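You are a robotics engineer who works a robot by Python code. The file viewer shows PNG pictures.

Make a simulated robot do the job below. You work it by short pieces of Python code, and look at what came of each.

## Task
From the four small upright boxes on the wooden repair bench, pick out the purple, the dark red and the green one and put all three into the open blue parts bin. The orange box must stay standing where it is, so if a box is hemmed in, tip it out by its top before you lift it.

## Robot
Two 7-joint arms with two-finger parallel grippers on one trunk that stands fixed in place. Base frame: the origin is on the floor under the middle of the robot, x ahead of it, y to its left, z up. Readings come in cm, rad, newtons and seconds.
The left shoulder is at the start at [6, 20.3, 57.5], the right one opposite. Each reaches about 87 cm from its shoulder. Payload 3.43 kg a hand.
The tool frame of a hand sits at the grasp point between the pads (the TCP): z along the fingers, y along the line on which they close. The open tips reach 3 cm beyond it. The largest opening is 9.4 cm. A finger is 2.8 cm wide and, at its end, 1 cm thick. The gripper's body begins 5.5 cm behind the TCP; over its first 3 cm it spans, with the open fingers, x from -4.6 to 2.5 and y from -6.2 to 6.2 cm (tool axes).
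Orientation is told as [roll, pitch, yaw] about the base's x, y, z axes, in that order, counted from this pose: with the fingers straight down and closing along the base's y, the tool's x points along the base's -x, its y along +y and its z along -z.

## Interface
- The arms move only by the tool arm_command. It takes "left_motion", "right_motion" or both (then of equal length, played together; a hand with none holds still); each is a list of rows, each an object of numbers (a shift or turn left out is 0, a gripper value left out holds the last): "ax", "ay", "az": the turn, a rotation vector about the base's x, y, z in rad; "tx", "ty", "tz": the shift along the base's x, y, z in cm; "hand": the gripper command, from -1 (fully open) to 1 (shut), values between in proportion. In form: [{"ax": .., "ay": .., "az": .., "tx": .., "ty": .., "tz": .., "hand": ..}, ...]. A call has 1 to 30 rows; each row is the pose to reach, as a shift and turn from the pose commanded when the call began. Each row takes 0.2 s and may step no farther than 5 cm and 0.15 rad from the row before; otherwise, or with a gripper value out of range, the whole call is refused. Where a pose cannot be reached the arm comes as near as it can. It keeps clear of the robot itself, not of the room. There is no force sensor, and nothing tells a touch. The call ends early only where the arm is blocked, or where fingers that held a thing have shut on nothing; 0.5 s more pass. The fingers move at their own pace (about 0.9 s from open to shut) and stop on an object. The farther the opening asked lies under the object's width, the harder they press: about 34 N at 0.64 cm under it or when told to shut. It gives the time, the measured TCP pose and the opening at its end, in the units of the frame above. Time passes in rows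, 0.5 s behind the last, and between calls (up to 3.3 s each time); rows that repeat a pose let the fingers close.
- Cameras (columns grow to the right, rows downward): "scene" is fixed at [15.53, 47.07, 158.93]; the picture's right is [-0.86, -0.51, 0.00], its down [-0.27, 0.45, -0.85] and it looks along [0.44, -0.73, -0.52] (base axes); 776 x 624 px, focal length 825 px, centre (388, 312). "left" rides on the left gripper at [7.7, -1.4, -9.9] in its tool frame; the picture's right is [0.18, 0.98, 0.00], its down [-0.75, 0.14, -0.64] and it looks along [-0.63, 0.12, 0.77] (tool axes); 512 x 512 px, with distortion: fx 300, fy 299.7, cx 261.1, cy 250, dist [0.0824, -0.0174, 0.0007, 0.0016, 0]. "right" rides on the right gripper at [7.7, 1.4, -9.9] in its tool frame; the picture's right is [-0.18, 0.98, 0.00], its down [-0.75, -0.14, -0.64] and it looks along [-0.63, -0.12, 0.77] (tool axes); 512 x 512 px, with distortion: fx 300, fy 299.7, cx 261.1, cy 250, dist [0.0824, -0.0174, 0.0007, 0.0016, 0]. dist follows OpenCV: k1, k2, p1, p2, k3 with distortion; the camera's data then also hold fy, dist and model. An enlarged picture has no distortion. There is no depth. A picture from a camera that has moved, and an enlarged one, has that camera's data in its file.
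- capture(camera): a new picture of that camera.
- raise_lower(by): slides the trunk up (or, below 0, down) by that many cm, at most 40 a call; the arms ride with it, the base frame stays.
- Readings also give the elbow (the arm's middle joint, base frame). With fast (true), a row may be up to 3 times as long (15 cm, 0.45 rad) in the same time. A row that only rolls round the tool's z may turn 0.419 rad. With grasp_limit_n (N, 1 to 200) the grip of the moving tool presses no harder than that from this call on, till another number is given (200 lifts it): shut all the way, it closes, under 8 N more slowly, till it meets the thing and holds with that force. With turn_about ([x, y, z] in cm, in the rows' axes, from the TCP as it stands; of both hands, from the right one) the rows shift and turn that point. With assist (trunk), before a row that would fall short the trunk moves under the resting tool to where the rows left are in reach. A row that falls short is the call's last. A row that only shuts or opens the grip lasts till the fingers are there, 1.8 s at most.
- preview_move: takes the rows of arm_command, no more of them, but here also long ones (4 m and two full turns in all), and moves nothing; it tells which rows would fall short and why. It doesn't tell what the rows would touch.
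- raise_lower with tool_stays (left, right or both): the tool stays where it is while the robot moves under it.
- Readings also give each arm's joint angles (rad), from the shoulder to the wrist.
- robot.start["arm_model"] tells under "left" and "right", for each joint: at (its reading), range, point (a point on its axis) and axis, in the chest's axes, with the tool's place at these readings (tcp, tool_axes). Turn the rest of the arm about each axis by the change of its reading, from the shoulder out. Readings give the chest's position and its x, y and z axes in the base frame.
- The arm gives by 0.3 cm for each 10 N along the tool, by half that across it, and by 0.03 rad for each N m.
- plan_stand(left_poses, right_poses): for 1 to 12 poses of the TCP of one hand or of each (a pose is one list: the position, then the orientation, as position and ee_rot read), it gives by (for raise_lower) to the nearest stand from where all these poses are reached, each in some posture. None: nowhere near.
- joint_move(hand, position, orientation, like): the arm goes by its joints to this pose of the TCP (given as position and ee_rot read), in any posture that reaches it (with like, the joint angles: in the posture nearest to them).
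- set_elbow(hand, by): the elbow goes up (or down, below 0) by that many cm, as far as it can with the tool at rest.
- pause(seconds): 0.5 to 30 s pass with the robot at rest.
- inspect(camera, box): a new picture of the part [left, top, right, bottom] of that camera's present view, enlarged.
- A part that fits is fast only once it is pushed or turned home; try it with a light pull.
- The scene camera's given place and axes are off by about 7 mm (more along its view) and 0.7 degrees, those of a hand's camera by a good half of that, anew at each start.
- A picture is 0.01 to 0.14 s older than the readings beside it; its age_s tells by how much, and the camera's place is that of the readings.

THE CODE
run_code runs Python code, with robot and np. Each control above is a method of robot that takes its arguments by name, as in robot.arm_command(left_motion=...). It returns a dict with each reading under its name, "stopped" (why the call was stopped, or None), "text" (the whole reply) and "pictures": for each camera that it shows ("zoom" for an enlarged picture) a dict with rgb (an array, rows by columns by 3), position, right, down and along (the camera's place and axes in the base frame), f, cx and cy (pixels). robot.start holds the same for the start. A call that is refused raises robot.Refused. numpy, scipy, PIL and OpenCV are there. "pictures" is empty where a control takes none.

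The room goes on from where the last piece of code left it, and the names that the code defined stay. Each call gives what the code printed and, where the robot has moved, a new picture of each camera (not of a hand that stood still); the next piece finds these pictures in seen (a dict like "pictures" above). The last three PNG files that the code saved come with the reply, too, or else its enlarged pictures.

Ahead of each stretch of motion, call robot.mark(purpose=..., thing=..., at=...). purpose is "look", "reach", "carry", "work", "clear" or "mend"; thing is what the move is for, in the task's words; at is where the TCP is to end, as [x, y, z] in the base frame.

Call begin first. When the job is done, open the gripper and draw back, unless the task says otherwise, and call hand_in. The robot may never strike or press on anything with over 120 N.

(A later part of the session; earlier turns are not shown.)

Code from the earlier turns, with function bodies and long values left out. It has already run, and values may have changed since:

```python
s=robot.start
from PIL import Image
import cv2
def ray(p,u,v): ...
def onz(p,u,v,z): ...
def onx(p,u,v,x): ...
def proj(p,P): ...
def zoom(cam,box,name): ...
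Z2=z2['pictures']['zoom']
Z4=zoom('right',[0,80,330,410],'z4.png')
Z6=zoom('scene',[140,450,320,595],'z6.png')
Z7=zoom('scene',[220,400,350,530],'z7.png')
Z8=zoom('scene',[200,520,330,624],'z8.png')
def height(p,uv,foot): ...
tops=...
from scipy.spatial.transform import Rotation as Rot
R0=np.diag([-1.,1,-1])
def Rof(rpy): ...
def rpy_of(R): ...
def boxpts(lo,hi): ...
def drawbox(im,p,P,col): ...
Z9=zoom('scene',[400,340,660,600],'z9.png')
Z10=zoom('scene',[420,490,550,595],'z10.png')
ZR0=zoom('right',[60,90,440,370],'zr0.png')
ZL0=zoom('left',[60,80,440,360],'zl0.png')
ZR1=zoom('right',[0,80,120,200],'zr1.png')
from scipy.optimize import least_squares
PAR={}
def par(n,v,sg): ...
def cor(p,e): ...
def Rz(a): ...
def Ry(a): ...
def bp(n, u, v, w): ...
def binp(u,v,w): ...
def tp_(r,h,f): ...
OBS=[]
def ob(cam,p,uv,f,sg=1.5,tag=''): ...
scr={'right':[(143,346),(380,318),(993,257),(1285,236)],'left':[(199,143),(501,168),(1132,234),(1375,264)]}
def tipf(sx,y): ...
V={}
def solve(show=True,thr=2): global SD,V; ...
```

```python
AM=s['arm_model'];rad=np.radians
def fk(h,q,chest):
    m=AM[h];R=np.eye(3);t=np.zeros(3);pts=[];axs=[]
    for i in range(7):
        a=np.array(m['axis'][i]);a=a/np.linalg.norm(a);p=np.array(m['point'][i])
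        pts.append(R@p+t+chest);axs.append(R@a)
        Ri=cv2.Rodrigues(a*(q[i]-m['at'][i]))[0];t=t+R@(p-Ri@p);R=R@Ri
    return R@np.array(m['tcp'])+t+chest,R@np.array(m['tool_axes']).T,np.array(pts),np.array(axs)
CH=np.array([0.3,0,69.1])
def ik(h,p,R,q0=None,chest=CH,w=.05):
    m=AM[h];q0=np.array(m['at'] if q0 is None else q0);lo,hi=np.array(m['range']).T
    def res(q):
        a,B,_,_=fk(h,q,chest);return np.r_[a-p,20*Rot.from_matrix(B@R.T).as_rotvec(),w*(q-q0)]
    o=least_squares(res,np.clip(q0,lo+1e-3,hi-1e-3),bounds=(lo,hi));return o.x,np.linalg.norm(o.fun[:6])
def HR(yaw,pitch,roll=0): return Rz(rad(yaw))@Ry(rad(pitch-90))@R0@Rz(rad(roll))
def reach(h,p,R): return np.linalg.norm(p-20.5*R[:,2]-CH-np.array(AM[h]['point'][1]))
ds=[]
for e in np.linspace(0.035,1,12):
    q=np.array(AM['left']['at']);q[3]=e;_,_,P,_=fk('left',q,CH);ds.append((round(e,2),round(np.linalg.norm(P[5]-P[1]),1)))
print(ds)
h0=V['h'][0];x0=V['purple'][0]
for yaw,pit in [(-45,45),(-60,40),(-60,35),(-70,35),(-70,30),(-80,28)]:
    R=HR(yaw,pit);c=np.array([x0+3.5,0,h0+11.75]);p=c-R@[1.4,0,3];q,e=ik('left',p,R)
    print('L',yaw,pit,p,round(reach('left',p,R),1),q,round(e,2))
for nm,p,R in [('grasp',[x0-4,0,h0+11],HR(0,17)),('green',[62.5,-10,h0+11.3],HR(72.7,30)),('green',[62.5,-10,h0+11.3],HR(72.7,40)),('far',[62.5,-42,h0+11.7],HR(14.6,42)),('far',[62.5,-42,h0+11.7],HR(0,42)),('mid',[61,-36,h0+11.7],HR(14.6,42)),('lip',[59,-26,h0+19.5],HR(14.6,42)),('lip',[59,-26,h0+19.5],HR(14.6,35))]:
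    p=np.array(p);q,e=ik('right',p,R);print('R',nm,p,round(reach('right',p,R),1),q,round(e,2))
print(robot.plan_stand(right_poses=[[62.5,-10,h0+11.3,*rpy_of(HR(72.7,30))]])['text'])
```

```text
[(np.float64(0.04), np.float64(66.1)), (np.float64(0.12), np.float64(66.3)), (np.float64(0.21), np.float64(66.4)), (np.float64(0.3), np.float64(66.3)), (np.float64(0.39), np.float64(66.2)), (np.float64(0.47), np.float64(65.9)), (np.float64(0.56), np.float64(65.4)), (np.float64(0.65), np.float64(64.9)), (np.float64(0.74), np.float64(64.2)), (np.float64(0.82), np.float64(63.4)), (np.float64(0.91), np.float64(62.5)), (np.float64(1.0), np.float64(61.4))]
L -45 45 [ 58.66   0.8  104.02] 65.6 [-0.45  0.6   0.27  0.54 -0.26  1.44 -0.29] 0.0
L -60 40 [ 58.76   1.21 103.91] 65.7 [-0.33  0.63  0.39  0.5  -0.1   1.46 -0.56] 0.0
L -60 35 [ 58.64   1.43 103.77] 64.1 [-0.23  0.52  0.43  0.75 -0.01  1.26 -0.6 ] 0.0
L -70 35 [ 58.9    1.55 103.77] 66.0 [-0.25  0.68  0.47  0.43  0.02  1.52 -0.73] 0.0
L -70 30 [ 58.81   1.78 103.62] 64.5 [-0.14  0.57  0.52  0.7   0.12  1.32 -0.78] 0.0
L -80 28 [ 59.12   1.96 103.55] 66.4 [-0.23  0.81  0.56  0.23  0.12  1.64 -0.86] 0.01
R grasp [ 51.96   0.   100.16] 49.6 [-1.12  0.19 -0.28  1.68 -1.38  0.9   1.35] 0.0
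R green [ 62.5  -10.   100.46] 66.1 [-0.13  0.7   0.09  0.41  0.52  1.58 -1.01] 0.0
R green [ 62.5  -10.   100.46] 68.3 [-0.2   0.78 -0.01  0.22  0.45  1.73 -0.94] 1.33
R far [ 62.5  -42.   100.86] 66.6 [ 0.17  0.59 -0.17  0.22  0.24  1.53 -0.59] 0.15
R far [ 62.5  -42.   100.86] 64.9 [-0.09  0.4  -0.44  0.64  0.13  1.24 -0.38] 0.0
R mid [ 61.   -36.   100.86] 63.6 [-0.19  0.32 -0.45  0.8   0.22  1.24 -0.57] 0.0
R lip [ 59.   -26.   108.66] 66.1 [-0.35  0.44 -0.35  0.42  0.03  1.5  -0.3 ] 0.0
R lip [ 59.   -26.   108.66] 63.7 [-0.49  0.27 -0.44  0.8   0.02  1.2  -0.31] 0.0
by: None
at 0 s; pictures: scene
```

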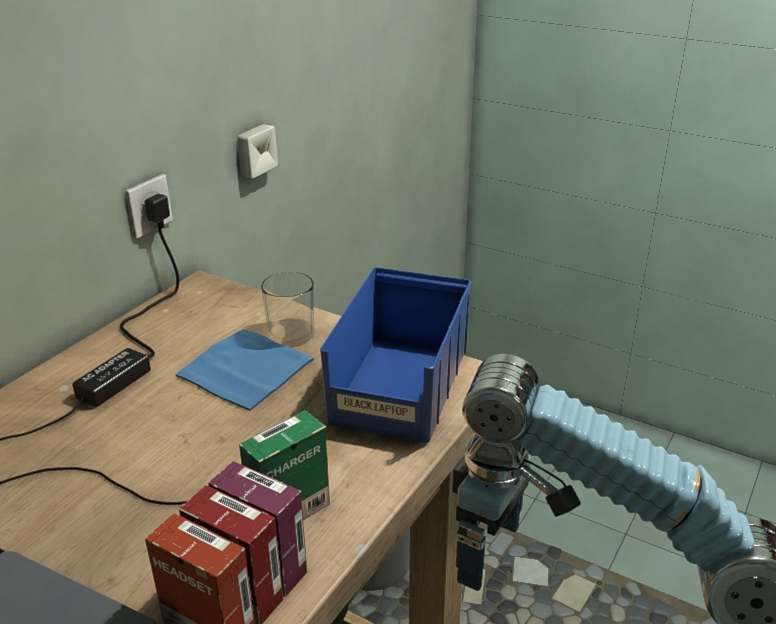

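```python
from scipy.interpolate import PchipInterpolator, CubicSpline
robot.mark(purpose='reach',thing='purple box',at=[53,6,108])
r=robot.raise_lower(by=12);print(r['text'])
CMD={h:(np.array(r[h+'_position']),Rof(r[h+'_ee_rot'])) for h in('left','right')}
GR={'left':-1.,'right':-1.}
LAST=r
def gcmd(w): return float(np.clip(1-2*w/9.4,-1,1))
def ease(t,a=.25):
    t=np.clip(t,0,1);v=1/(1-a)
    return np.where(t<a,v*t*t/(2*a),np.where(t>1-a,1-v*(1-t)**2/(2*a),v*(t-a/2)))
def path(h,wps,n=None,vs=3.,vr=.13,start=None,g0=None):
    """wps: (p,R,grip or None); smooth curve through them"""
    p0,Rs=start or CMD[h];g=GR[h] if g0 is None else g0;X=[np.r_[p0,0,0,0,g]]
    for p,R,gg in wps:
        g=g if gg is None else gg;X.append(np.r_[p,Rot.from_matrix(R@Rs.T).as_rotvec(),g])
    X=np.array(X);D=np.diff(X,axis=0)
    L=np.r_[0,np.cumsum(np.maximum(np.maximum(np.linalg.norm(D[:,:3],axis=1)/vs,np.linalg.norm(D[:,3:6],axis=1)/vr),1e-3))]
    f=PchipInterpolator(L,X);ss=np.linspace(0,L[-1],400);Y=f(ss);D=np.diff(Y,axis=0)
    A=np.r_[0,np.cumsum(np.maximum(np.maximum(np.linalg.norm(D[:,:3],axis=1)/vs,np.linalg.norm(D[:,3:6],axis=1)/vr),1e-6))]
    if n is None: n=max(3,int(np.ceil(A[-1]+2.5)))
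    Y=f(np.interp(ease(np.arange(1,n+1)/n,min(.4,2.5/n))*A[-1],A,ss))
    return [(y[:3],Rot.from_rotvec(y[3:6]).as_matrix()@Rs,float(np.clip(y[6],-1,1))) for y in Y]
def rows(h,P):
    p0,Rs=CMD[h];out=[]
    for p,R,g in P:
        a=Rot.from_matrix(R@Rs.T).as_rotvec();t=p-p0
        out.append(dict(ax=float(a[0]),ay=float(a[1]),az=float(a[2]),tx=float(t[0]),ty=float(t[1]),tz=float(t[2]),hand=g))
    return out
def pack(left,right):
    n=max(len(left or []),len(right or []));kw={}
    for h,P in(('left',left),('right',right)):
        if P: kw[h+'_motion']=rows(h,P+[P[-1]]*(n-len(P)))
    return kw
def prev(left=None,right=None): print(robot.preview_move(**pack(left,right))['text'])
def go(left=None,right=None,**kw):
    global LAST
    r=robot.arm_command(**pack(left,right),**kw);LAST=r;print(r['text'])
    for h,P in(('left',left),('right',right)):
        if P: CMD[h]=(P[-1][0].copy(),P[-1][1].copy());GR[h]=P[-1][2]
        print(h,'meas-cmd',np.array(r[h+'_position'])-CMD[h][0],np.round(Rot.from_matrix(Rof(r[h+'_ee_rot'])@CMD[h][1].T).as_rotvec(),4).tolist())
    return r
# collision model: oriented boxes
def obb(lo,hi,p,R): lo=np.array(lo,float);hi=np.array(hi,float);return (p+R@((lo+hi)/2),R,(hi-lo)/2)
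def hand(h,p,R,g):
    w=(1-g)*9.4/4;sy=1 if h=='right' else -1;o={}
    for k,sg in(('+',1),('-',-1)):
        for nm,t,z0,z1,xx in(('tip',1.05,0.8,3,1.4),('fin',1.7,-3.5,0.8,1.4),('car',1.5,-6.5,-3.5,1.55)):
            a,b=sorted((sg*w,sg*(w+t)));o[nm+k]=obb((-xx,a,z0),(xx,b,z1),p,R)
    o['body']=obb((-2.5,-4.7,-11),(2.5,4.7,-5.5),p,R);o['block']=obb((-4.6,-2.5,-11),(-2.5,2.5,-5.5),p,R)
    o['flange']=obb((-3.4,-3.4,-17),(3.4,3.4,-11),p,R);o['wrist']=obb((-4,-4.2,-24.3),(4,4.2,-17),p,R)
    C=np.array([[-.18*sy,.98,0],[-.75,-.14*sy,-.64],[-.63,-.12*sy,.77]]).T
    o['cam']=obb((-1.6,-1.6,-3),(1.6,1.6,0.3),p+R@[7.7,1.4*sy,-9.9],R@C)
    return o
gq=np.linspace(-1,1,13);UP=np.array([[a,b,c] for a in gq for b in gq for c in gq if (abs(a)==1)+(abs(b)==1)+(abs(c)==1)>=2])
def sdf(B,P):
    d=np.abs((P-B[0])@B[1])-B[2];return np.linalg.norm(np.maximum(d,0),axis=1)+np.minimum(d.max(1),0)
def spts(B): return (UP*B[2])@B[1].T+B[0]
def dist(A,B):
    best=(99,'','')
    for ka,a in A.items():
        for kb,b in B.items():
            if sdf(b,a[0][None])[0]-np.linalg.norm(a[2])>best[0]: continue
            d=min(sdf(a,spts(b)).min(),sdf(b,spts(a)).min())
            if d<best[0]: best=(round(float(d),2),ka,kb)
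    return best
def bframe(n,th=0): return np.array([V[n][0],V[n][1],V['h'][0]]),Rz(V[n][2])@Ry(-rad(th))
def bobb(p,R): d=V['dim'];return obb((0,-d[1]/2,0),(d[0],d[1]/2,d[2]),p,R)
def binframe(): return np.array([V['bin'][0],V['bin'][1],V['h'][0]]),Rz(V['bin'][2])
def binobb():
    p,R=binframe();a,b,c=V['bdim'];t=.35
    return {'near':obb((0,-b,0),(t,0,c),p,R),'far':obb((a-t,-b,0),(a,0,c),p,R),'back':obb((0,-b,0),(a,-b+1.2,c),p,R),'lip':obb((0,-t,0),(a,0,c*.555),p,R),'post0':obb((0,-t,0),(1.2,0,c),p,R),'post1':obb((a-1.2,-t,0),(a,0,c),p,R)}
def world(names=('purple','red','orange','green')):
    o={n:bobb(*bframe(n)) for n in names};o.update(binobb());return o
def table(): return {'table':obb((0,-48,-14),(60,70,0),np.array([V['purple'][0]-2.6,0,V['h'][0]]),Rz(-.05))}
PL=path('left',[(np.array([53,6.5,108.]),HR(-60,35),1.)]);PR=path('right',[(np.array([42,-0.5,102.]),HR(0,17),gcmd(7))],n=len(PL))
print(len(PL));W={**world(),**table()}
for a,b in zip(PL,PR): print(dist(hand('left',*a),W),dist(hand('right',*b),W),dist(hand('left',*a),hand('right',*b)))
prev(PL,PR)
```

```text
time_s: 1.9
left_position: [42.49, 20.37, 97.55]
left_ee_rot: [0.0, 0.002, 0.0]
left_width: 9.39
left_joint angles: [-0.4, 0.215, 0.045, 1.047, -0.36, 2.009, 0.311]
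left_elbow: [15.98, 27.3, 101.65]
right_position: [42.41, -20.3, 97.78]
right_ee_rot: [-0.001, 0.003, -0.001]
right_width: 9.4
right_joint angles: [-0.792, 0.236, -0.503, 1.042, -0.243, 1.984, 0.208]
right_elbow: [15.07, -25.29, 102.4]
trunk travel left (down, up): [-25.0, 0.0]
chest position: [0.06, -0.1, 69.47]
chest axes: [[1.0, 0.0, -0.0021], [0.0, 1.0, 0.0], [0.0021, 0.0, 1.0]]
14
Traceback (most recent call last):
  File "code11", line 78, in <module>
    for a,b in zip(PL,PR): print(dist(hand('left',*a),W),dist(hand('right',*b),W),dist(hand('left',*a),hand('right',*b)))
                                 ~~~~^^^^^^^^^^^^^^^^^^^
  File "code11", line 64, in dist
    d=min(sdf(a,spts(b)).min(),sdf(b,spts(a)).min())
                ~~~~^^^
  File "code11", line 58, in spts
    def spts(B): return (UP*B[2])@B[1].T+B[0]
                         ~~^~~~~
ValueError: operands could not be broadcast together with shapes (0,) (3,)
at 2 s; pictures: scene, right, left
```

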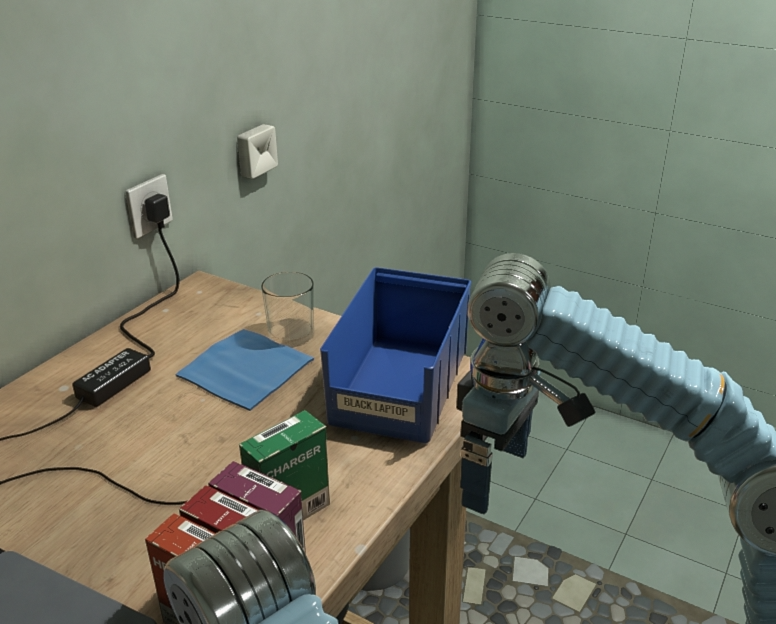

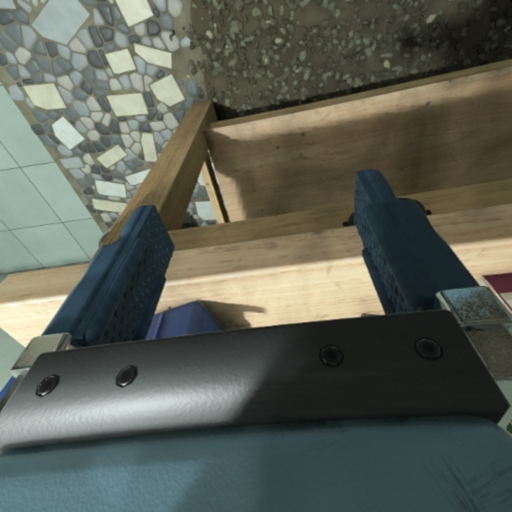

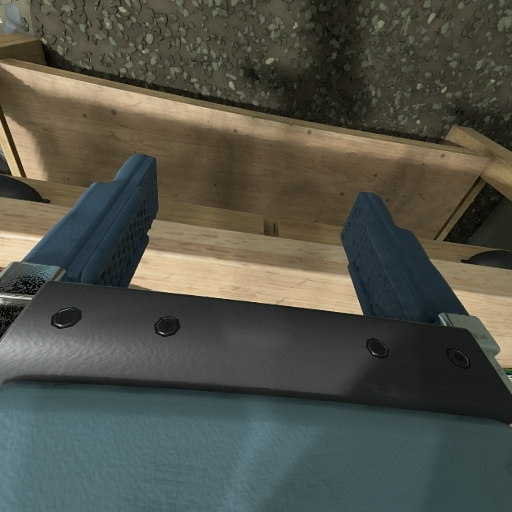

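```python
UP=np.array([[a,b,c] for a in gq for b in gq for c in gq if int(abs(a)==1)+int(abs(b)==1)+int(abs(c)==1)>=2])
r1=r
A1=zoom('right',[140,250,260,370],'a1.png');A2=zoom('right',[426,230,512,316],'a2.png');A3=zoom('scene',[440,280,600,520],'a3.png')
```

```text
at 2 s; pictures: a1.png, a2.png, a3.png
```

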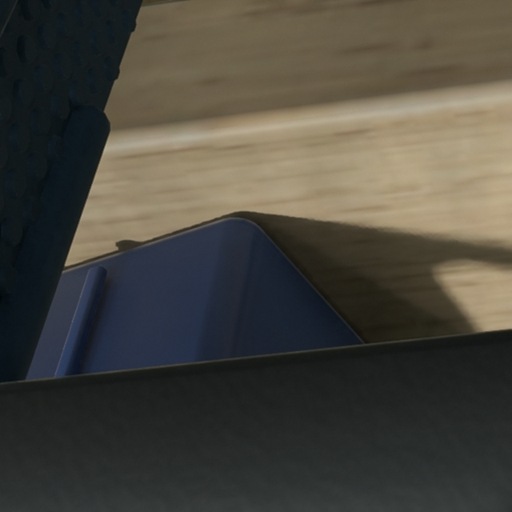

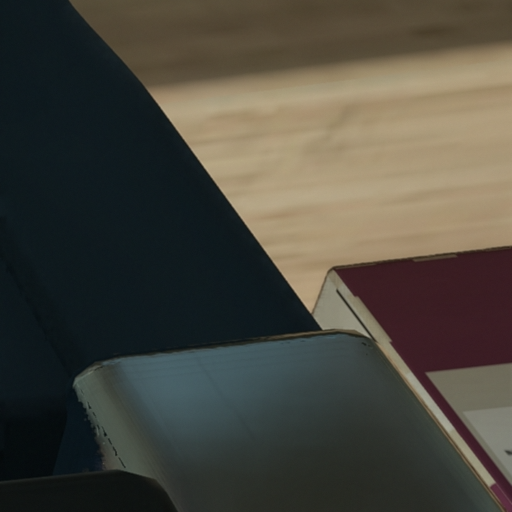

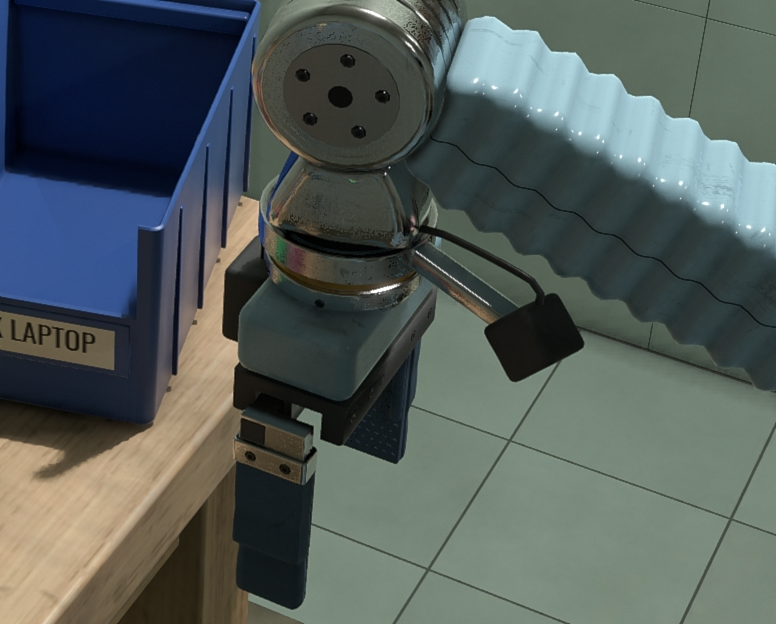

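```python
ob('right',A1,(243,208),binp(0,0,0),5,'binfoot');ob('right',A2,(331,266),bp('purple',0,-.5,0),6,'pf')
ob('scene',A3,(340,97),tp_(r1,'right',lambda V:[0.207*V['hub'][0],0.978*V['hub'][0],-20.5]),2.5,'hub')
ob('scene',A3,(399,464),tp_(r1,'right',tipf(1,-4.7)),3,'stip')
solve()
CH=np.array(r1['chest position'])+[0.1,0,-0.3]
def corners(B): return boxpts(-B[2],B[2])@B[1].T+B[0]
def overlay(cam,p,objs,name,k=1,col=(255,255,0),gam=.8):
    q=cor(p,V[cam]);im=p['rgb']
    im=np.clip((cv2.resize(im,None,fx=k,fy=k,interpolation=cv2.INTER_CUBIC)/255.)**gam*255,0,255).astype(np.uint8)
    q.update(f=q['f']*k,cx=q['cx']*k-.5,cy=q['cy']*k-.5)
    if 'fy' in q:q['fy']=q['fy']*k
    for B in objs.values():
        P=corners(B)
        if ((P-q['position'])@q['along']).min()>2 and max(np.abs(proj(q,x)).max() for x in P)<5000: drawbox(im,q,P,col)
    Image.fromarray(im).save(name)
def meas(r,h): return np.array(r[h+'_position']),Rof(r[h+'_ee_rot']),1-2*r[h+'_width']/9.4
overlay('scene',A3,hand('right',*meas(r1,'right')),'o1.png')
overlay('scene',Z2,world(),'o2.png')
W={**world(),**table()}
for a,b in zip(PL,PR): print(dist(hand('left',*a),W),dist(hand('right',*b),W),dist(hand('left',*a),hand('right',*b)))
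prev(PL,PR)
```

```text
scene [-0.134, -1.012, 1.593, 0.003, -0.006, 0.001] +- [0.263, 0.214, 0.563, 0.002, 0.003, 0.003]
left [-0.04, -0.021, 0.252, -0.002, 0.004, 0.006] +- [0.033, 0.067, 0.076, 0.004, 0.003, 0.002]
right [0.349, -0.379, 0.142, -0.001, -0.003, -0.007] +- [0.034, 0.062, 0.077, 0.003, 0.003, 0.002]
h [87.821] +- [0.144]
dim [8.969, 3.965, 11.966] +- [0.068, 0.037, 0.082]
purple [56.69, -1.325, 0.003] +- [0.142, 0.112, 0.007]
red [56.694, 3.01, -0.002] +- [0.149, 0.138, 0.007]
orange [56.686, 7.584, 0.004] +- [0.155, 0.165, 0.006]
green [62.339, -13.725, 1.27] +- [0.177, 0.114, 0.007]
bin [55.364, -28.843, 0.254] +- [0.172, 0.156, 0.008]
bdim [14.689, 23.485, 12.222] +- [0.172, 0.419, 0.195]
screw [2.413, 2.138, 3.898, -6.299] +- [0.053, 0.024, 0.043, 0.085]
hub [3.815] +- [0.209]
tip [1.36, 2.952] +- [0.023, 0.066]
rms 0.4471733576366864 []
(12.84, 'tip-', 'table') (11.14, 'block', 'near') (27.36, 'fin-', 'fin+')
(12.54, 'tip+', 'table') (11.51, 'tip-', 'table') (25.84, 'fin-', 'fin+')
(11.91, 'tip+', 'table') (11.73, 'tip-', 'table') (23.48, 'fin-', 'fin+')
(11.11, 'tip-', 'orange') (12.03, 'tip-', 'table') (21.07, 'fin-', 'fin+')
(10.05, 'tip-', 'orange') (12.4, 'tip-', 'table') (18.75, 'fin-', 'fin+')
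(8.98, 'tip-', 'orange') (12.27, 'tip+', 'purple') (16.54, 'tip-', 'fin+')
(7.14, 'tip+', 'orange') (11.74, 'tip+', 'purple') (14.31, 'tip-', 'fin+')
(5.57, 'tip+', 'orange') (11.46, 'tip+', 'purple') (12.33, 'tip-', 'fin+')
(4.67, 'tip+', 'orange') (11.37, 'tip+', 'purple') (10.64, 'tip-', 'fin+')
(4.72, 'tip+', 'orange') (11.34, 'tip+', 'purple') (9.03, 'tip-', 'tip+')
(4.76, 'tip+', 'orange') (11.4, 'tip+', 'purple') (7.75, 'tip-', 'tip+')
(5.15, 'tip+', 'orange') (11.55, 'tip+', 'red') (7.4, 'fin-', 'tip+')
(5.54, 'tip+', 'orange') (11.68, 'tip+', 'red') (7.42, 'fin-', 'tip+')
(5.69, 'tip+', 'orange') (11.72, 'tip+', 'red') (7.52, 'fin-', 'tip+')
every row is in reach
at 2 s; pictures: scene, o1.png, o2.png
```

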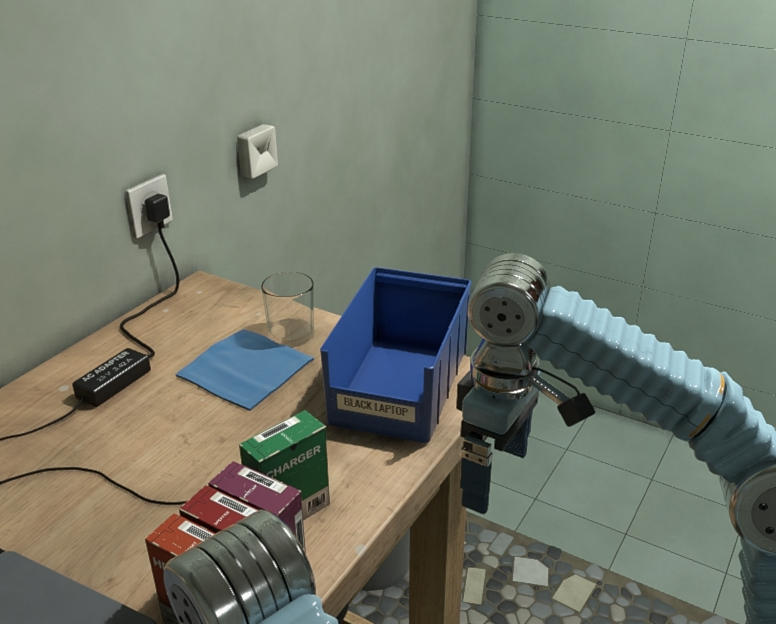

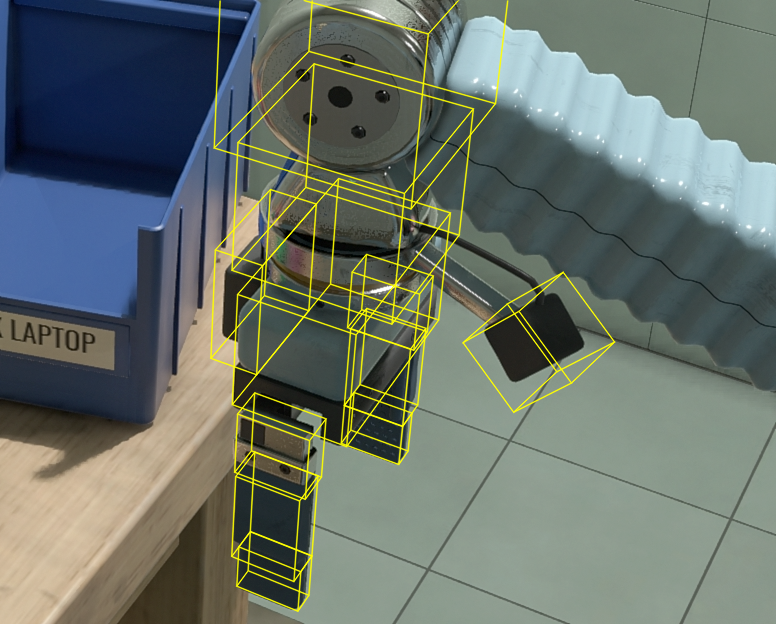

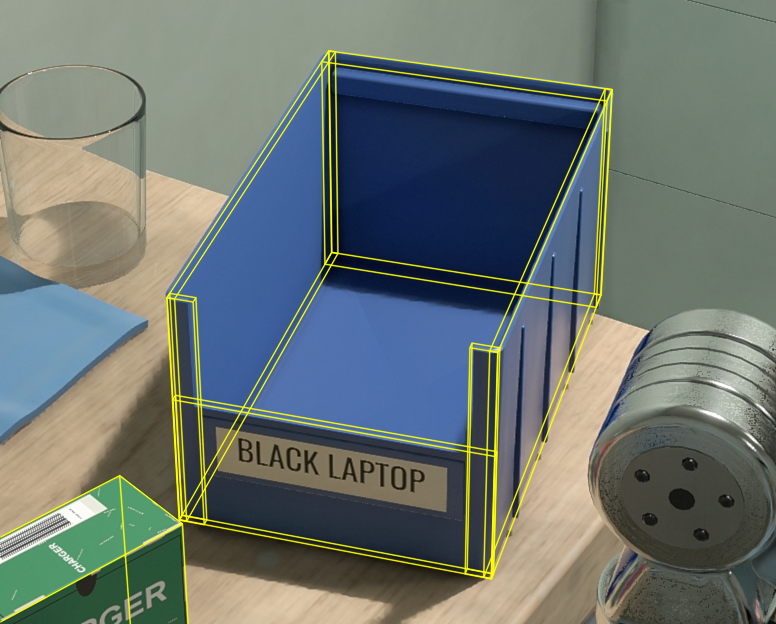

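```python
TIPC=np.array([[1.35,.9,2.97],[1.35,-.9,2.97],[-1.35,.9,2.97],[-1.35,-.9,2.97]])
def tippose(n,th,R,u,press=0,v=0):
    p,B=bframe(n,th);nz=B[:,2];c=TIPC[np.argmin((TIPC@R.T)@bframe(n,12)[1][:,2])]
    return p+B@[u,v,V['dim'][2]-press]-R@c
def grasppose(p,B,al,u,w,v=0):
    return p+B@[u,v,w],B@HR(0,al)
th=27
for n in('purple','red'):
  pg,Rg=grasppose(*bframe(n,th),42,1.4,11.6);HG=hand('right',pg,Rg,gcmd(5.6))
  oth=world([k for k in ('red','orange','green') if k!=n])
  print(n,pg,dist(HG,{**oth,**table()}))
  for yaw,pit,roll in [(-45,42,0),(-50,40,0),(-60,35,0),(-60,35,-15),(-60,35,15),(-60,35,30),(-70,30,0),(-70,30,15),(-50,40,20),(-50,40,40),(-50,40,-20)]:
    R=HR(yaw,pit,roll);p0=tippose(n,0,R,4);p1=tippose(n,th,R,4)
    H0=hand('left',p0,R,1);H1=hand('left',p1,R,1);f=lambda H:{k:v for k,v in H.items() if k[:3] not in('tip','fin')}
    print((yaw,pit,roll),'yaxis',R[:,1],'reach',round(reach('left',p0,R),1),dist(H1,HG),dist(f(H1),HG),dist(f(H0),oth),dist(f(H1),oth))
```

```text
purple [52.67 -1.34 98.79] (0.77, 'tip+', 'red')
(-45, 42, 0) yaxis [0.71 0.71 0.  ] reach 64.2 (-0.26, 'body', 'block') (-0.26, 'body', 'block') (4.18, 'car+', 'red') (6.77, 'body', 'orange')
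(-50, 40, 0) yaxis [0.77 0.64 0.  ] reach 64.0 (-0.49, 'body', 'block') (-0.49, 'body', 'block') (4.01, 'car-', 'red') (6.22, 'body', 'orange')
(-60, 35, 0) yaxis [0.87 0.5  0.  ] reach 63.7 (0.62, 'body', 'block') (0.62, 'body', 'block') (3.55, 'car-', 'red') (5.02, 'body', 'orange')
(-60, 35, -15) yaxis [ 0.76  0.61 -0.21] reach 64.1 (0.56, 'body', 'block') (0.56, 'body', 'block') (3.14, 'body', 'orange') (4.74, 'body', 'orange')
(-60, 35, 15) yaxis [0.91 0.35 0.21] reach 64.7 (1.01, 'body', 'body') (1.01, 'body', 'body') (2.35, 'cam', 'orange') (5.14, 'car+', 'red')
(-60, 35, 30) yaxis [0.89 0.18 0.41] reach 64.5 (1.08, 'body', 'block') (1.08, 'body', 'block') (2.32, 'cam', 'orange') (5.58, 'car+', 'red')
(-70, 30, 0) yaxis [0.94 0.34 0.  ] reach 64.1 (1.03, 'body', 'body') (1.03, 'body', 'body') (2.45, 'cam', 'orange') (3.88, 'body', 'orange')
(-70, 30, 15) yaxis [0.95 0.21 0.22] reach 65.2 (1.5, 'fin-', 'fin+') (1.9, 'body', 'body') (2.16, 'cam', 'orange') (4.38, 'car+', 'red')
(-50, 40, 20) yaxis [0.86 0.44 0.26] reach 64.8 (0.5, 'body', 'block') (0.5, 'body', 'block') (3.29, 'cam', 'orange') (5.97, 'car+', 'red')
(-50, 40, 40) yaxis [0.85 0.18 0.49] reach 64.6 (0.13, 'body', 'block') (0.13, 'body', 'block') (3.33, 'cam', 'orange') (6.46, 'car+', 'red')
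(-50, 40, -20) yaxis [ 0.58  0.77 -0.26] reach 64.4 (0.85, 'cam', 'body') (0.85, 'cam', 'body') (3.62, 'body', 'orange') (6.17, 'body', 'orange')
red [52.67  3.02 98.79] (0.75, 'tip+', 'orange')
(-45, 42, 0) yaxis [0.71 0.71 0.  ] reach 63.7 (-0.26, 'body', 'block') (-0.26, 'body', 'block') (4.18, 'car+', 'orange') (6.81, 'car+', 'orange')
(-50, 40, 0) yaxis [0.77 0.64 0.  ] reach 63.6 (-0.49, 'body', 'block') (-0.49, 'body', 'block') (4.01, 'car-', 'orange') (6.38, 'body', 'orange')
(-60, 35, 0) yaxis [0.87 0.5  0.  ] reach 63.5 (0.59, 'body', 'block') (0.59, 'body', 'block') (3.55, 'car-', 'orange') (5.38, 'body', 'orange')
(-60, 35, -15) yaxis [ 0.76  0.61 -0.21] reach 63.8 (0.52, 'body', 'block') (0.52, 'body', 'block') (3.43, 'car+', 'orange') (5.21, 'body', 'orange')
(-60, 35, 15) yaxis [0.91 0.35 0.21] reach 64.5 (0.98, 'body', 'body') (0.98, 'body', 'body') (3.43, 'car-', 'orange') (5.13, 'car+', 'orange')
(-60, 35, 30) yaxis [0.89 0.18 0.41] reach 64.3 (1.05, 'body', 'block') (1.05, 'body', 'block') (3.32, 'car-', 'orange') (5.57, 'car+', 'orange')
(-70, 30, 0) yaxis [0.94 0.34 0.  ] reach 64.0 (0.99, 'body', 'body') (0.99, 'body', 'body') (3.06, 'car+', 'orange') (4.45, 'body', 'orange')
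(-70, 30, 15) yaxis [0.95 0.21 0.22] reach 65.2 (1.5, 'fin-', 'fin+') (1.87, 'body', 'body') (2.86, 'body', 'orange') (4.37, 'car+', 'orange')
(-50, 40, 20) yaxis [0.86 0.44 0.26] reach 64.4 (0.47, 'body', 'block') (0.47, 'body', 'block') (3.86, 'car-', 'orange') (5.97, 'car+', 'orange')
(-50, 40, 40) yaxis [0.85 0.18 0.49] reach 64.1 (0.1, 'body', 'block') (0.1, 'body', 'block') (3.75, 'car-', 'orange') (6.45, 'car+', 'orange')
(-50, 40, -20) yaxis [ 0.58  0.77 -0.26] reach 64.0 (0.81, 'cam', 'body') (0.81, 'cam', 'body') (3.86, 'car+', 'orange') (6.36, 'body', 'orange')
at 2 s; pictures: none, as the robot has not moved
```

```python
th=30;n='purple'
pg,Rg=grasppose(*bframe(n,th),38,1.4,11.8);HG=hand('right',pg,Rg,gcmd(5.6))
oth=world(['red','orange','green']);print(pg,dist(HG,{**oth,**table()}))
res=[]
for yaw in(-55,-65,-75,-85):
  for pit in (22,26,30,34,38):
    for roll in (0,15,30,45,70,90):
        R=HR(yaw,pit,roll);p0=tippose(n,0,R,4.3,v=.3);p1=tippose(n,th,R,4.3,v=.3)
        if reach('left',p0,R)>65.0: continue
        H0=hand('left',p0,R,1);H1=hand('left',p1,R,1)
        res.append((dist(f(H1),HG),dist(H1,HG),(yaw,pit,roll),round(reach('left',p0,R),1),dist(f(H0),oth),dist(H0,{'red':oth['red']})))
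for x in sorted(res,key=lambda x:-x[0][0])[:22]:print(x)
R=HR(-70,30,0)
prev([(tippose(n,0,R,4.3,-1.5,v=.3),R,1.),(tippose(n,0,R,4.3,v=.3),R,1.),(tippose(n,th,R,4.3,v=.3),R,1.),(tippose(n,th,R,4.3,v=.3),R,1.)],[(pg-8*Rg[:,2],Rg,gcmd(5.6))]*3+[(pg,Rg,gcmd(5.6))])
```

```text
[52.   -1.34 98.74] (1.53, 'tip+', 'red')
((2.8, 'car-', 'fin+'), (1.08, 'fin-', 'tip+'), (-75, 22, 15), np.float64(64.4), (1.48, 'body', 'orange'), (0.61, 'fin-', 'red'))
((2.76, 'car-', 'fin+'), (0.9, 'fin-', 'fin+'), (-75, 22, 30), np.float64(64.2), (0.73, 'body', 'orange'), (0.41, 'fin-', 'red'))
((2.66, 'body', 'body'), (0.75, 'fin-', 'tip+'), (-75, 26, 70), np.float64(64.3), (0.15, 'body', 'orange'), (0.26, 'fin-', 'red'))
((2.61, 'body', 'body'), (0.91, 'fin-', 'tip+'), (-75, 26, 45), np.float64(65.0), (0.57, 'body', 'orange'), (0.41, 'fin-', 'red'))
((2.42, 'block', 'body'), (0.59, 'fin-', 'tip+'), (-75, 22, 70), np.float64(63.2), (-0.5, 'body', 'orange'), (0.1, 'fin-', 'red'))
((2.4, 'body', 'body'), (0.75, 'fin-', 'tip+'), (-75, 22, 45), np.float64(63.9), (-0.07, 'body', 'orange'), (0.26, 'fin-', 'red'))
((2.26, 'body', 'body'), (1.43, 'fin-', 'fin+'), (-75, 26, 0), np.float64(64.4), (2.41, 'cam', 'orange'), (0.85, 'tip+', 'red'))
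((2.26, 'block', 'body'), (0.87, 'fin-', 'fin+'), (-75, 30, 90), np.float64(64.9), (0.94, 'body', 'orange'), (0.39, 'fin-', 'red'))
((2.19, 'body', 'body'), (1.23, 'fin-', 'fin+'), (-75, 22, 0), np.float64(63.3), (2.11, 'body', 'orange'), (0.72, 'tip+', 'red'))
((2.16, 'body', 'body'), (1.3, 'fin-', 'fin+'), (-65, 30, 30), np.float64(64.1), (2.37, 'body', 'orange'), (0.81, 'fin-', 'red'))
((2.16, 'block', 'body'), (0.68, 'fin-', 'fin+'), (-75, 26, 90), np.float64(63.7), (0.3, 'body', 'orange'), (0.23, 'fin-', 'red'))
((2.14, 'body', 'body'), (1.5, 'fin-', 'fin+'), (-65, 30, 15), np.float64(64.3), (2.32, 'cam', 'orange'), (1.02, 'fin-', 'red'))
((2.06, 'car-', 'fin+'), (0.47, 'fin-', 'fin+'), (-75, 22, 90), np.float64(62.6), (-0.35, 'body', 'orange'), (0.07, 'fin-', 'red'))
((2.02, 'body', 'body'), (1.75, 'fin+', 'tip+'), (-65, 34, 0), np.float64(64.5), (2.91, 'cam', 'orange'), (1.13, 'tip+', 'red'))
((1.96, 'body', 'body'), (1.32, 'fin-', 'fin+'), (-65, 26, 15), np.float64(63.0), (2.25, 'cam', 'orange'), (0.87, 'fin-', 'red'))
((1.91, 'body', 'body'), (1.14, 'fin-', 'fin+'), (-65, 30, 45), np.float64(63.8), (1.72, 'body', 'orange'), (0.63, 'fin-', 'red'))
((1.88, 'body', 'body'), (1.13, 'fin-', 'fin+'), (-65, 26, 30), np.float64(62.8), (1.87, 'body', 'orange'), (0.67, 'fin-', 'red'))
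((1.79, 'body', 'body'), (1.14, 'fin-', 'fin+'), (-65, 22, 15), np.float64(61.8), (1.81, 'body', 'orange'), (0.72, 'fin-', 'red'))
((1.64, 'body', 'body'), (0.94, 'fin-', 'fin+'), (-65, 22, 30), np.float64(61.6), (1.35, 'body', 'orange'), (0.53, 'fin-', 'red'))
((1.61, 'block', 'body'), (1.03, 'fin-', 'tip+'), (-65, 34, 90), np.float64(63.9), (1.59, 'body', 'orange'), (0.55, 'fin-', 'red'))
((1.59, 'body', 'block'), (1.59, 'body', 'block'), (-55, 38, 30), np.float64(64.9), (2.84, 'cam', 'orange'), (1.26, 'fin-', 'red'))
((1.59, 'body', 'body'), (0.96, 'fin-', 'fin+'), (-65, 26, 45), np.float64(62.5), (1.25, 'body', 'orange'), (0.48, 'fin-', 'red'))
every row is in reach
at 2 s; pictures: scene
```

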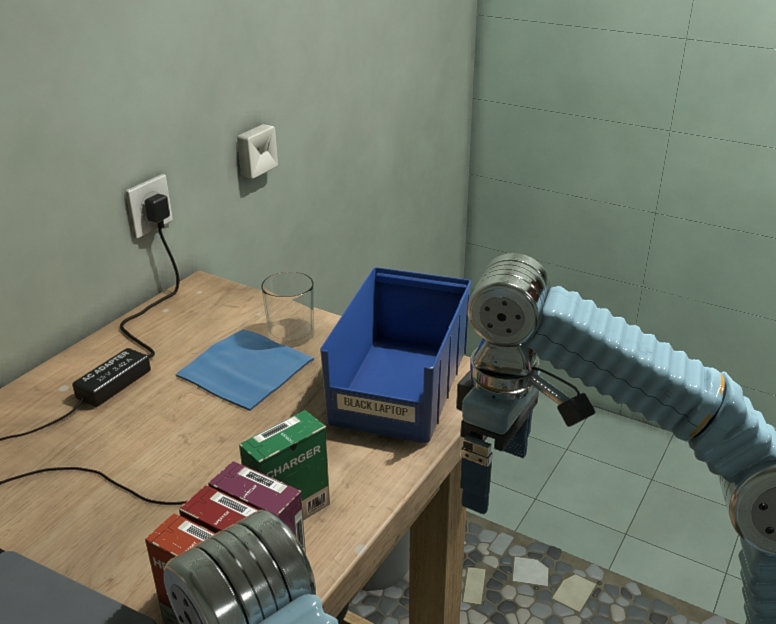

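```python
FLOOR=.3
def slot(a,b,dyaw=0,dz=0,tilt=0):
    """box centre at bin-local (a,-b); returns box frame"""
    p,B=binframe();c=p+B@[a,-b,FLOOR+dz];Bb=B@Rz(rad(dyaw));return c-Bb@[V['dim'][0]/2,0,0],Bb@Ry(-rad(tilt))
BIN=binobb()
for b in(17.5,16.5,10.3,3.8):
  for dy in(0,-8):
    bf=slot(8.7,b,dy);p,R=grasppose(*bf,38,1.4,11.8)
    print(b,dy,p,round(reach('right',p,R),1),dist(hand('right',p,R,gcmd(5)),BIN),dist({'b':bobb(*bf)},BIN))
for al in(20,25,30,35):
  for dy in (0,-10,-20):
    p,B=bframe('green');c=p+B@[2.2,0,0];B2=B@Rz(rad(dy));pg_,R=grasppose(c-B2@[2.2,0,0],B2,al,.8,11.8)
    print('green',al,dy,pg_,round(reach('right',pg_,R),1),dist(hand('right',pg_,R,gcmd(7)),BIN))
```

```text
17.5 0 [ 65.19 -44.37  99.92] 67.5 (0.58, 'fin-', 'back') (1.15, 'b', 'far')
17.5 -8 [ 65.11 -43.95  99.92] 66.1 (0.9, 'fin-', 'back') (0.92, 'b', 'far')
16.5 0 [ 64.94 -43.4   99.92] 66.9 (1.32, 'body', 'near') (1.15, 'b', 'far')
16.5 -8 [ 64.86 -42.98  99.92] 65.6 (1.29, 'body', 'near') (0.92, 'b', 'far')
10.3 0 [ 63.39 -37.4   99.92] 63.7 (1.32, 'body', 'near') (1.15, 'b', 'far')
10.3 -8 [ 63.31 -36.98  99.92] 62.5 (1.29, 'body', 'near') (0.92, 'b', 'far')
3.8 0 [ 61.75 -31.11  99.92] 60.8 (1.07, 'car+', 'post0') (1.15, 'b', 'far')
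3.8 -8 [ 61.68 -30.69  99.92] 59.9 (1.29, 'body', 'near') (0.86, 'b', 'lip')
green 20 0 [ 62.58 -12.96  99.62] 64.0 (0.94, 'cam', 'lip')
green 20 -10 [ 62.35 -12.87  99.62] 61.2 (1.63, 'wrist', 'near')
green 20 -20 [ 62.14 -12.74  99.62] 58.5 (1.69, 'wrist', 'post0')
green 25 0 [ 62.58 -12.96  99.62] 65.0 (1.05, 'cam', 'lip')
green 25 -10 [ 62.35 -12.87  99.62] 62.3 (2.01, 'cam', 'near')
green 25 -20 [ 62.14 -12.74  99.62] 59.9 (3.15, 'wrist', 'post0')
green 30 0 [ 62.58 -12.96  99.62] 66.1 (0.98, 'cam', 'post0')
green 30 -10 [ 62.35 -12.87  99.62] 63.5 (1.91, 'cam', 'post0')
green 30 -20 [ 62.14 -12.74  99.62] 61.2 (4.44, 'cam', 'near')
green 35 0 [ 62.58 -12.96  99.62] 67.1 (1.0, 'cam', 'post0')
green 35 -10 [ 62.35 -12.87  99.62] 64.7 (1.88, 'cam', 'near')
green 35 -20 [ 62.14 -12.74  99.62] 62.6 (4.43, 'cam', 'post0')
at 2 s; pictures: none, as the robot has not moved
```

```python
RL=HR(-65,33.5,0);TH=30;UC=4.3;AL=38
pg,Rg=grasppose(*bframe('purple',TH),AL,1.4,11.8)
pl=tippose('purple',0,RL,UC,v=.3)+[-2.5,3,3.2];prr=pg-8*Rg[:,2]
PL=path('left',[(np.array([52,9.5,105.5]),HR(-45,48),1.),(pl,RL,1.)]);PR=path('right',[(prr,Rg,gcmd(6))]);n_=max(len(PL),len(PR))
PL=path('left',[(np.array([52,9.5,105.5]),Rot.from_rotvec(.7*Rot.from_matrix(RL@CMD['left'][1].T).as_rotvec()).as_matrix()@CMD['left'][1],1.),(pl,RL,1.)],n=n_);PR=path('right',[(prr,Rg,gcmd(6))],n=n_)
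def check(PL=None,PR=None,W=None,show=False):
    n=max(len(PL or []),len(PR or []));out=[]
    for i in range(n):
        a=PL[min(i,len(PL)-1)] if PL else (*CMD['left'],GR['left']);b=PR[min(i,len(PR)-1)] if PR else (*CMD['right'],GR['right'])
        HL,HRr=hand('left',*a),hand('right',*b)
        out.append((dist(HL,W),dist(HRr,W),dist(HL,HRr),round(float(reach('left',*a[:2])),1),round(float(reach('right',*b[:2])),1)))
        if show: print(i,out[-1])
    m=[min(o[k] for o in out) for k in range(3)]+[max(o[k] for o in out) for k in(3,4)];print(n,'rows',m);return m
m=check(PL,PR,W)
pv=robot.preview_move(**pack(PL,PR))['text'];print(pv)
if min(x[0] for x in m[:3])>2.5 and 'every row is in reach' in pv:
    robot.mark(purpose='reach',thing='purple box',at=pl.round(1).tolist())
    r2=go(PL,PR)
```

```text
15 rows [(2.9, 'tip+', 'orange'), (9.5, 'tip+', 'purple'), (7.64, 'body', 'tip+'), 64.7, 60.8]
every row is in reach
time_s: 6.3
left_position: [56.82, 3.24, 106.1]
left_ee_rot: [-0.011, -0.984, -1.127]
left_width: 0.0
left_joint angles: [-0.234, 0.508, 0.374, 0.663, 0.113, 1.386, -0.686]
left_elbow: [24.64, 24.58, 98.27]
right_position: [43.95, -1.34, 100.05]
right_ee_rot: [0.0, -1.432, 0.007]
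right_width: 5.89
right_joint angles: [-1.147, -0.005, -0.119, 1.988, -1.651, 1.058, 1.616]
right_elbow: [7.63, -29.26, 102.62]
left joints allow a turn about the tool's z of: [2.443, -3.84]
right joints allow a turn about the tool's z of: [1.396, -4.538]
trunk travel left (down, up): [-25.0, 0.0]
chest position: [0.05, -0.09, 69.47]
chest axes: [[1.0, 0.0, -0.0019], [0.0, 1.0, -0.0001], [0.0019, 0.0001, 1.0]]
left meas-cmd [-0.12  0.06  0.35] [-0.0007, 0.0064, -0.0017]
right meas-cmd [-0.13  0.03  0.2 ] [0.0, -0.0008, 0.0037]
at 6 s; pictures: scene, right, left
```

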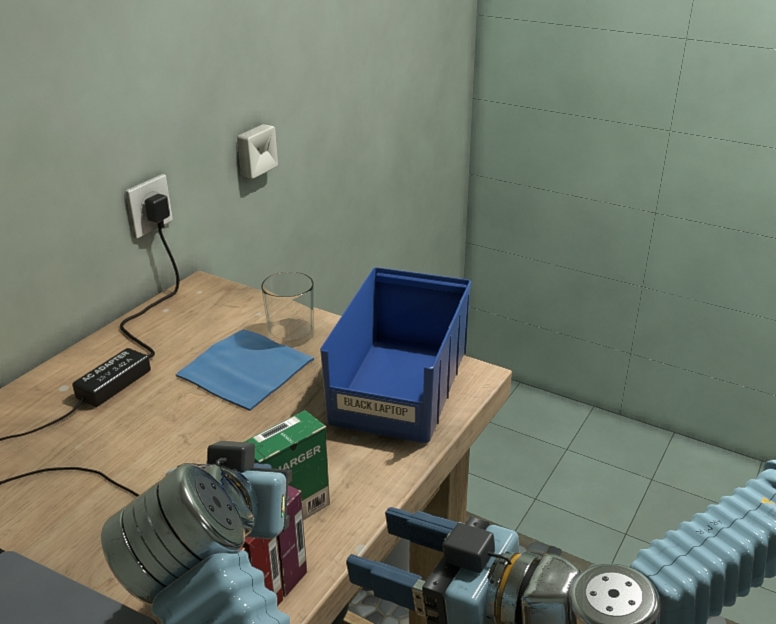

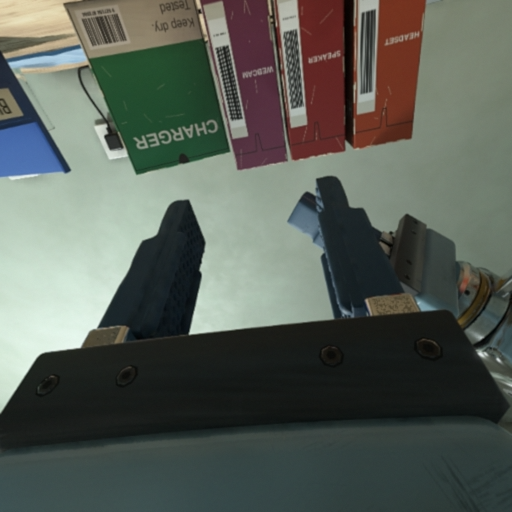

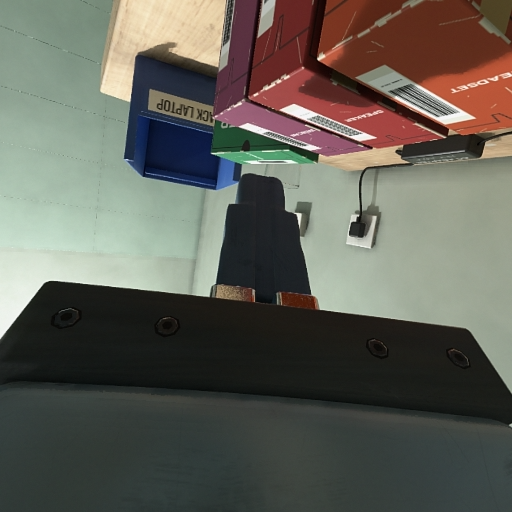

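```python
def zoom2(cam,box,name,gam=.7):
    z=robot.inspect(camera=cam,box=box)['pictures']['zoom'];z=dict(z)
    z['rgb']=cv2.resize(z['rgb'],None,fx=2,fy=2,interpolation=cv2.INTER_CUBIC);z.update(f=z['f']*2,cx=z['cx']*2,cy=z['cy']*2)
    Image.fromarray(np.clip((z['rgb']/255.)**gam*255,0,255).astype(np.uint8)).save(name);return z
B1=zoom2('right',[215,90,435,310],'b1.png');B2=zoom2('left',[195,0,455,260],'b2.png');B3=zoom2('left',[100,40,270,210],'b3.png')
```

```text
at 6 s; pictures: b1.png, b2.png, b3.png
```

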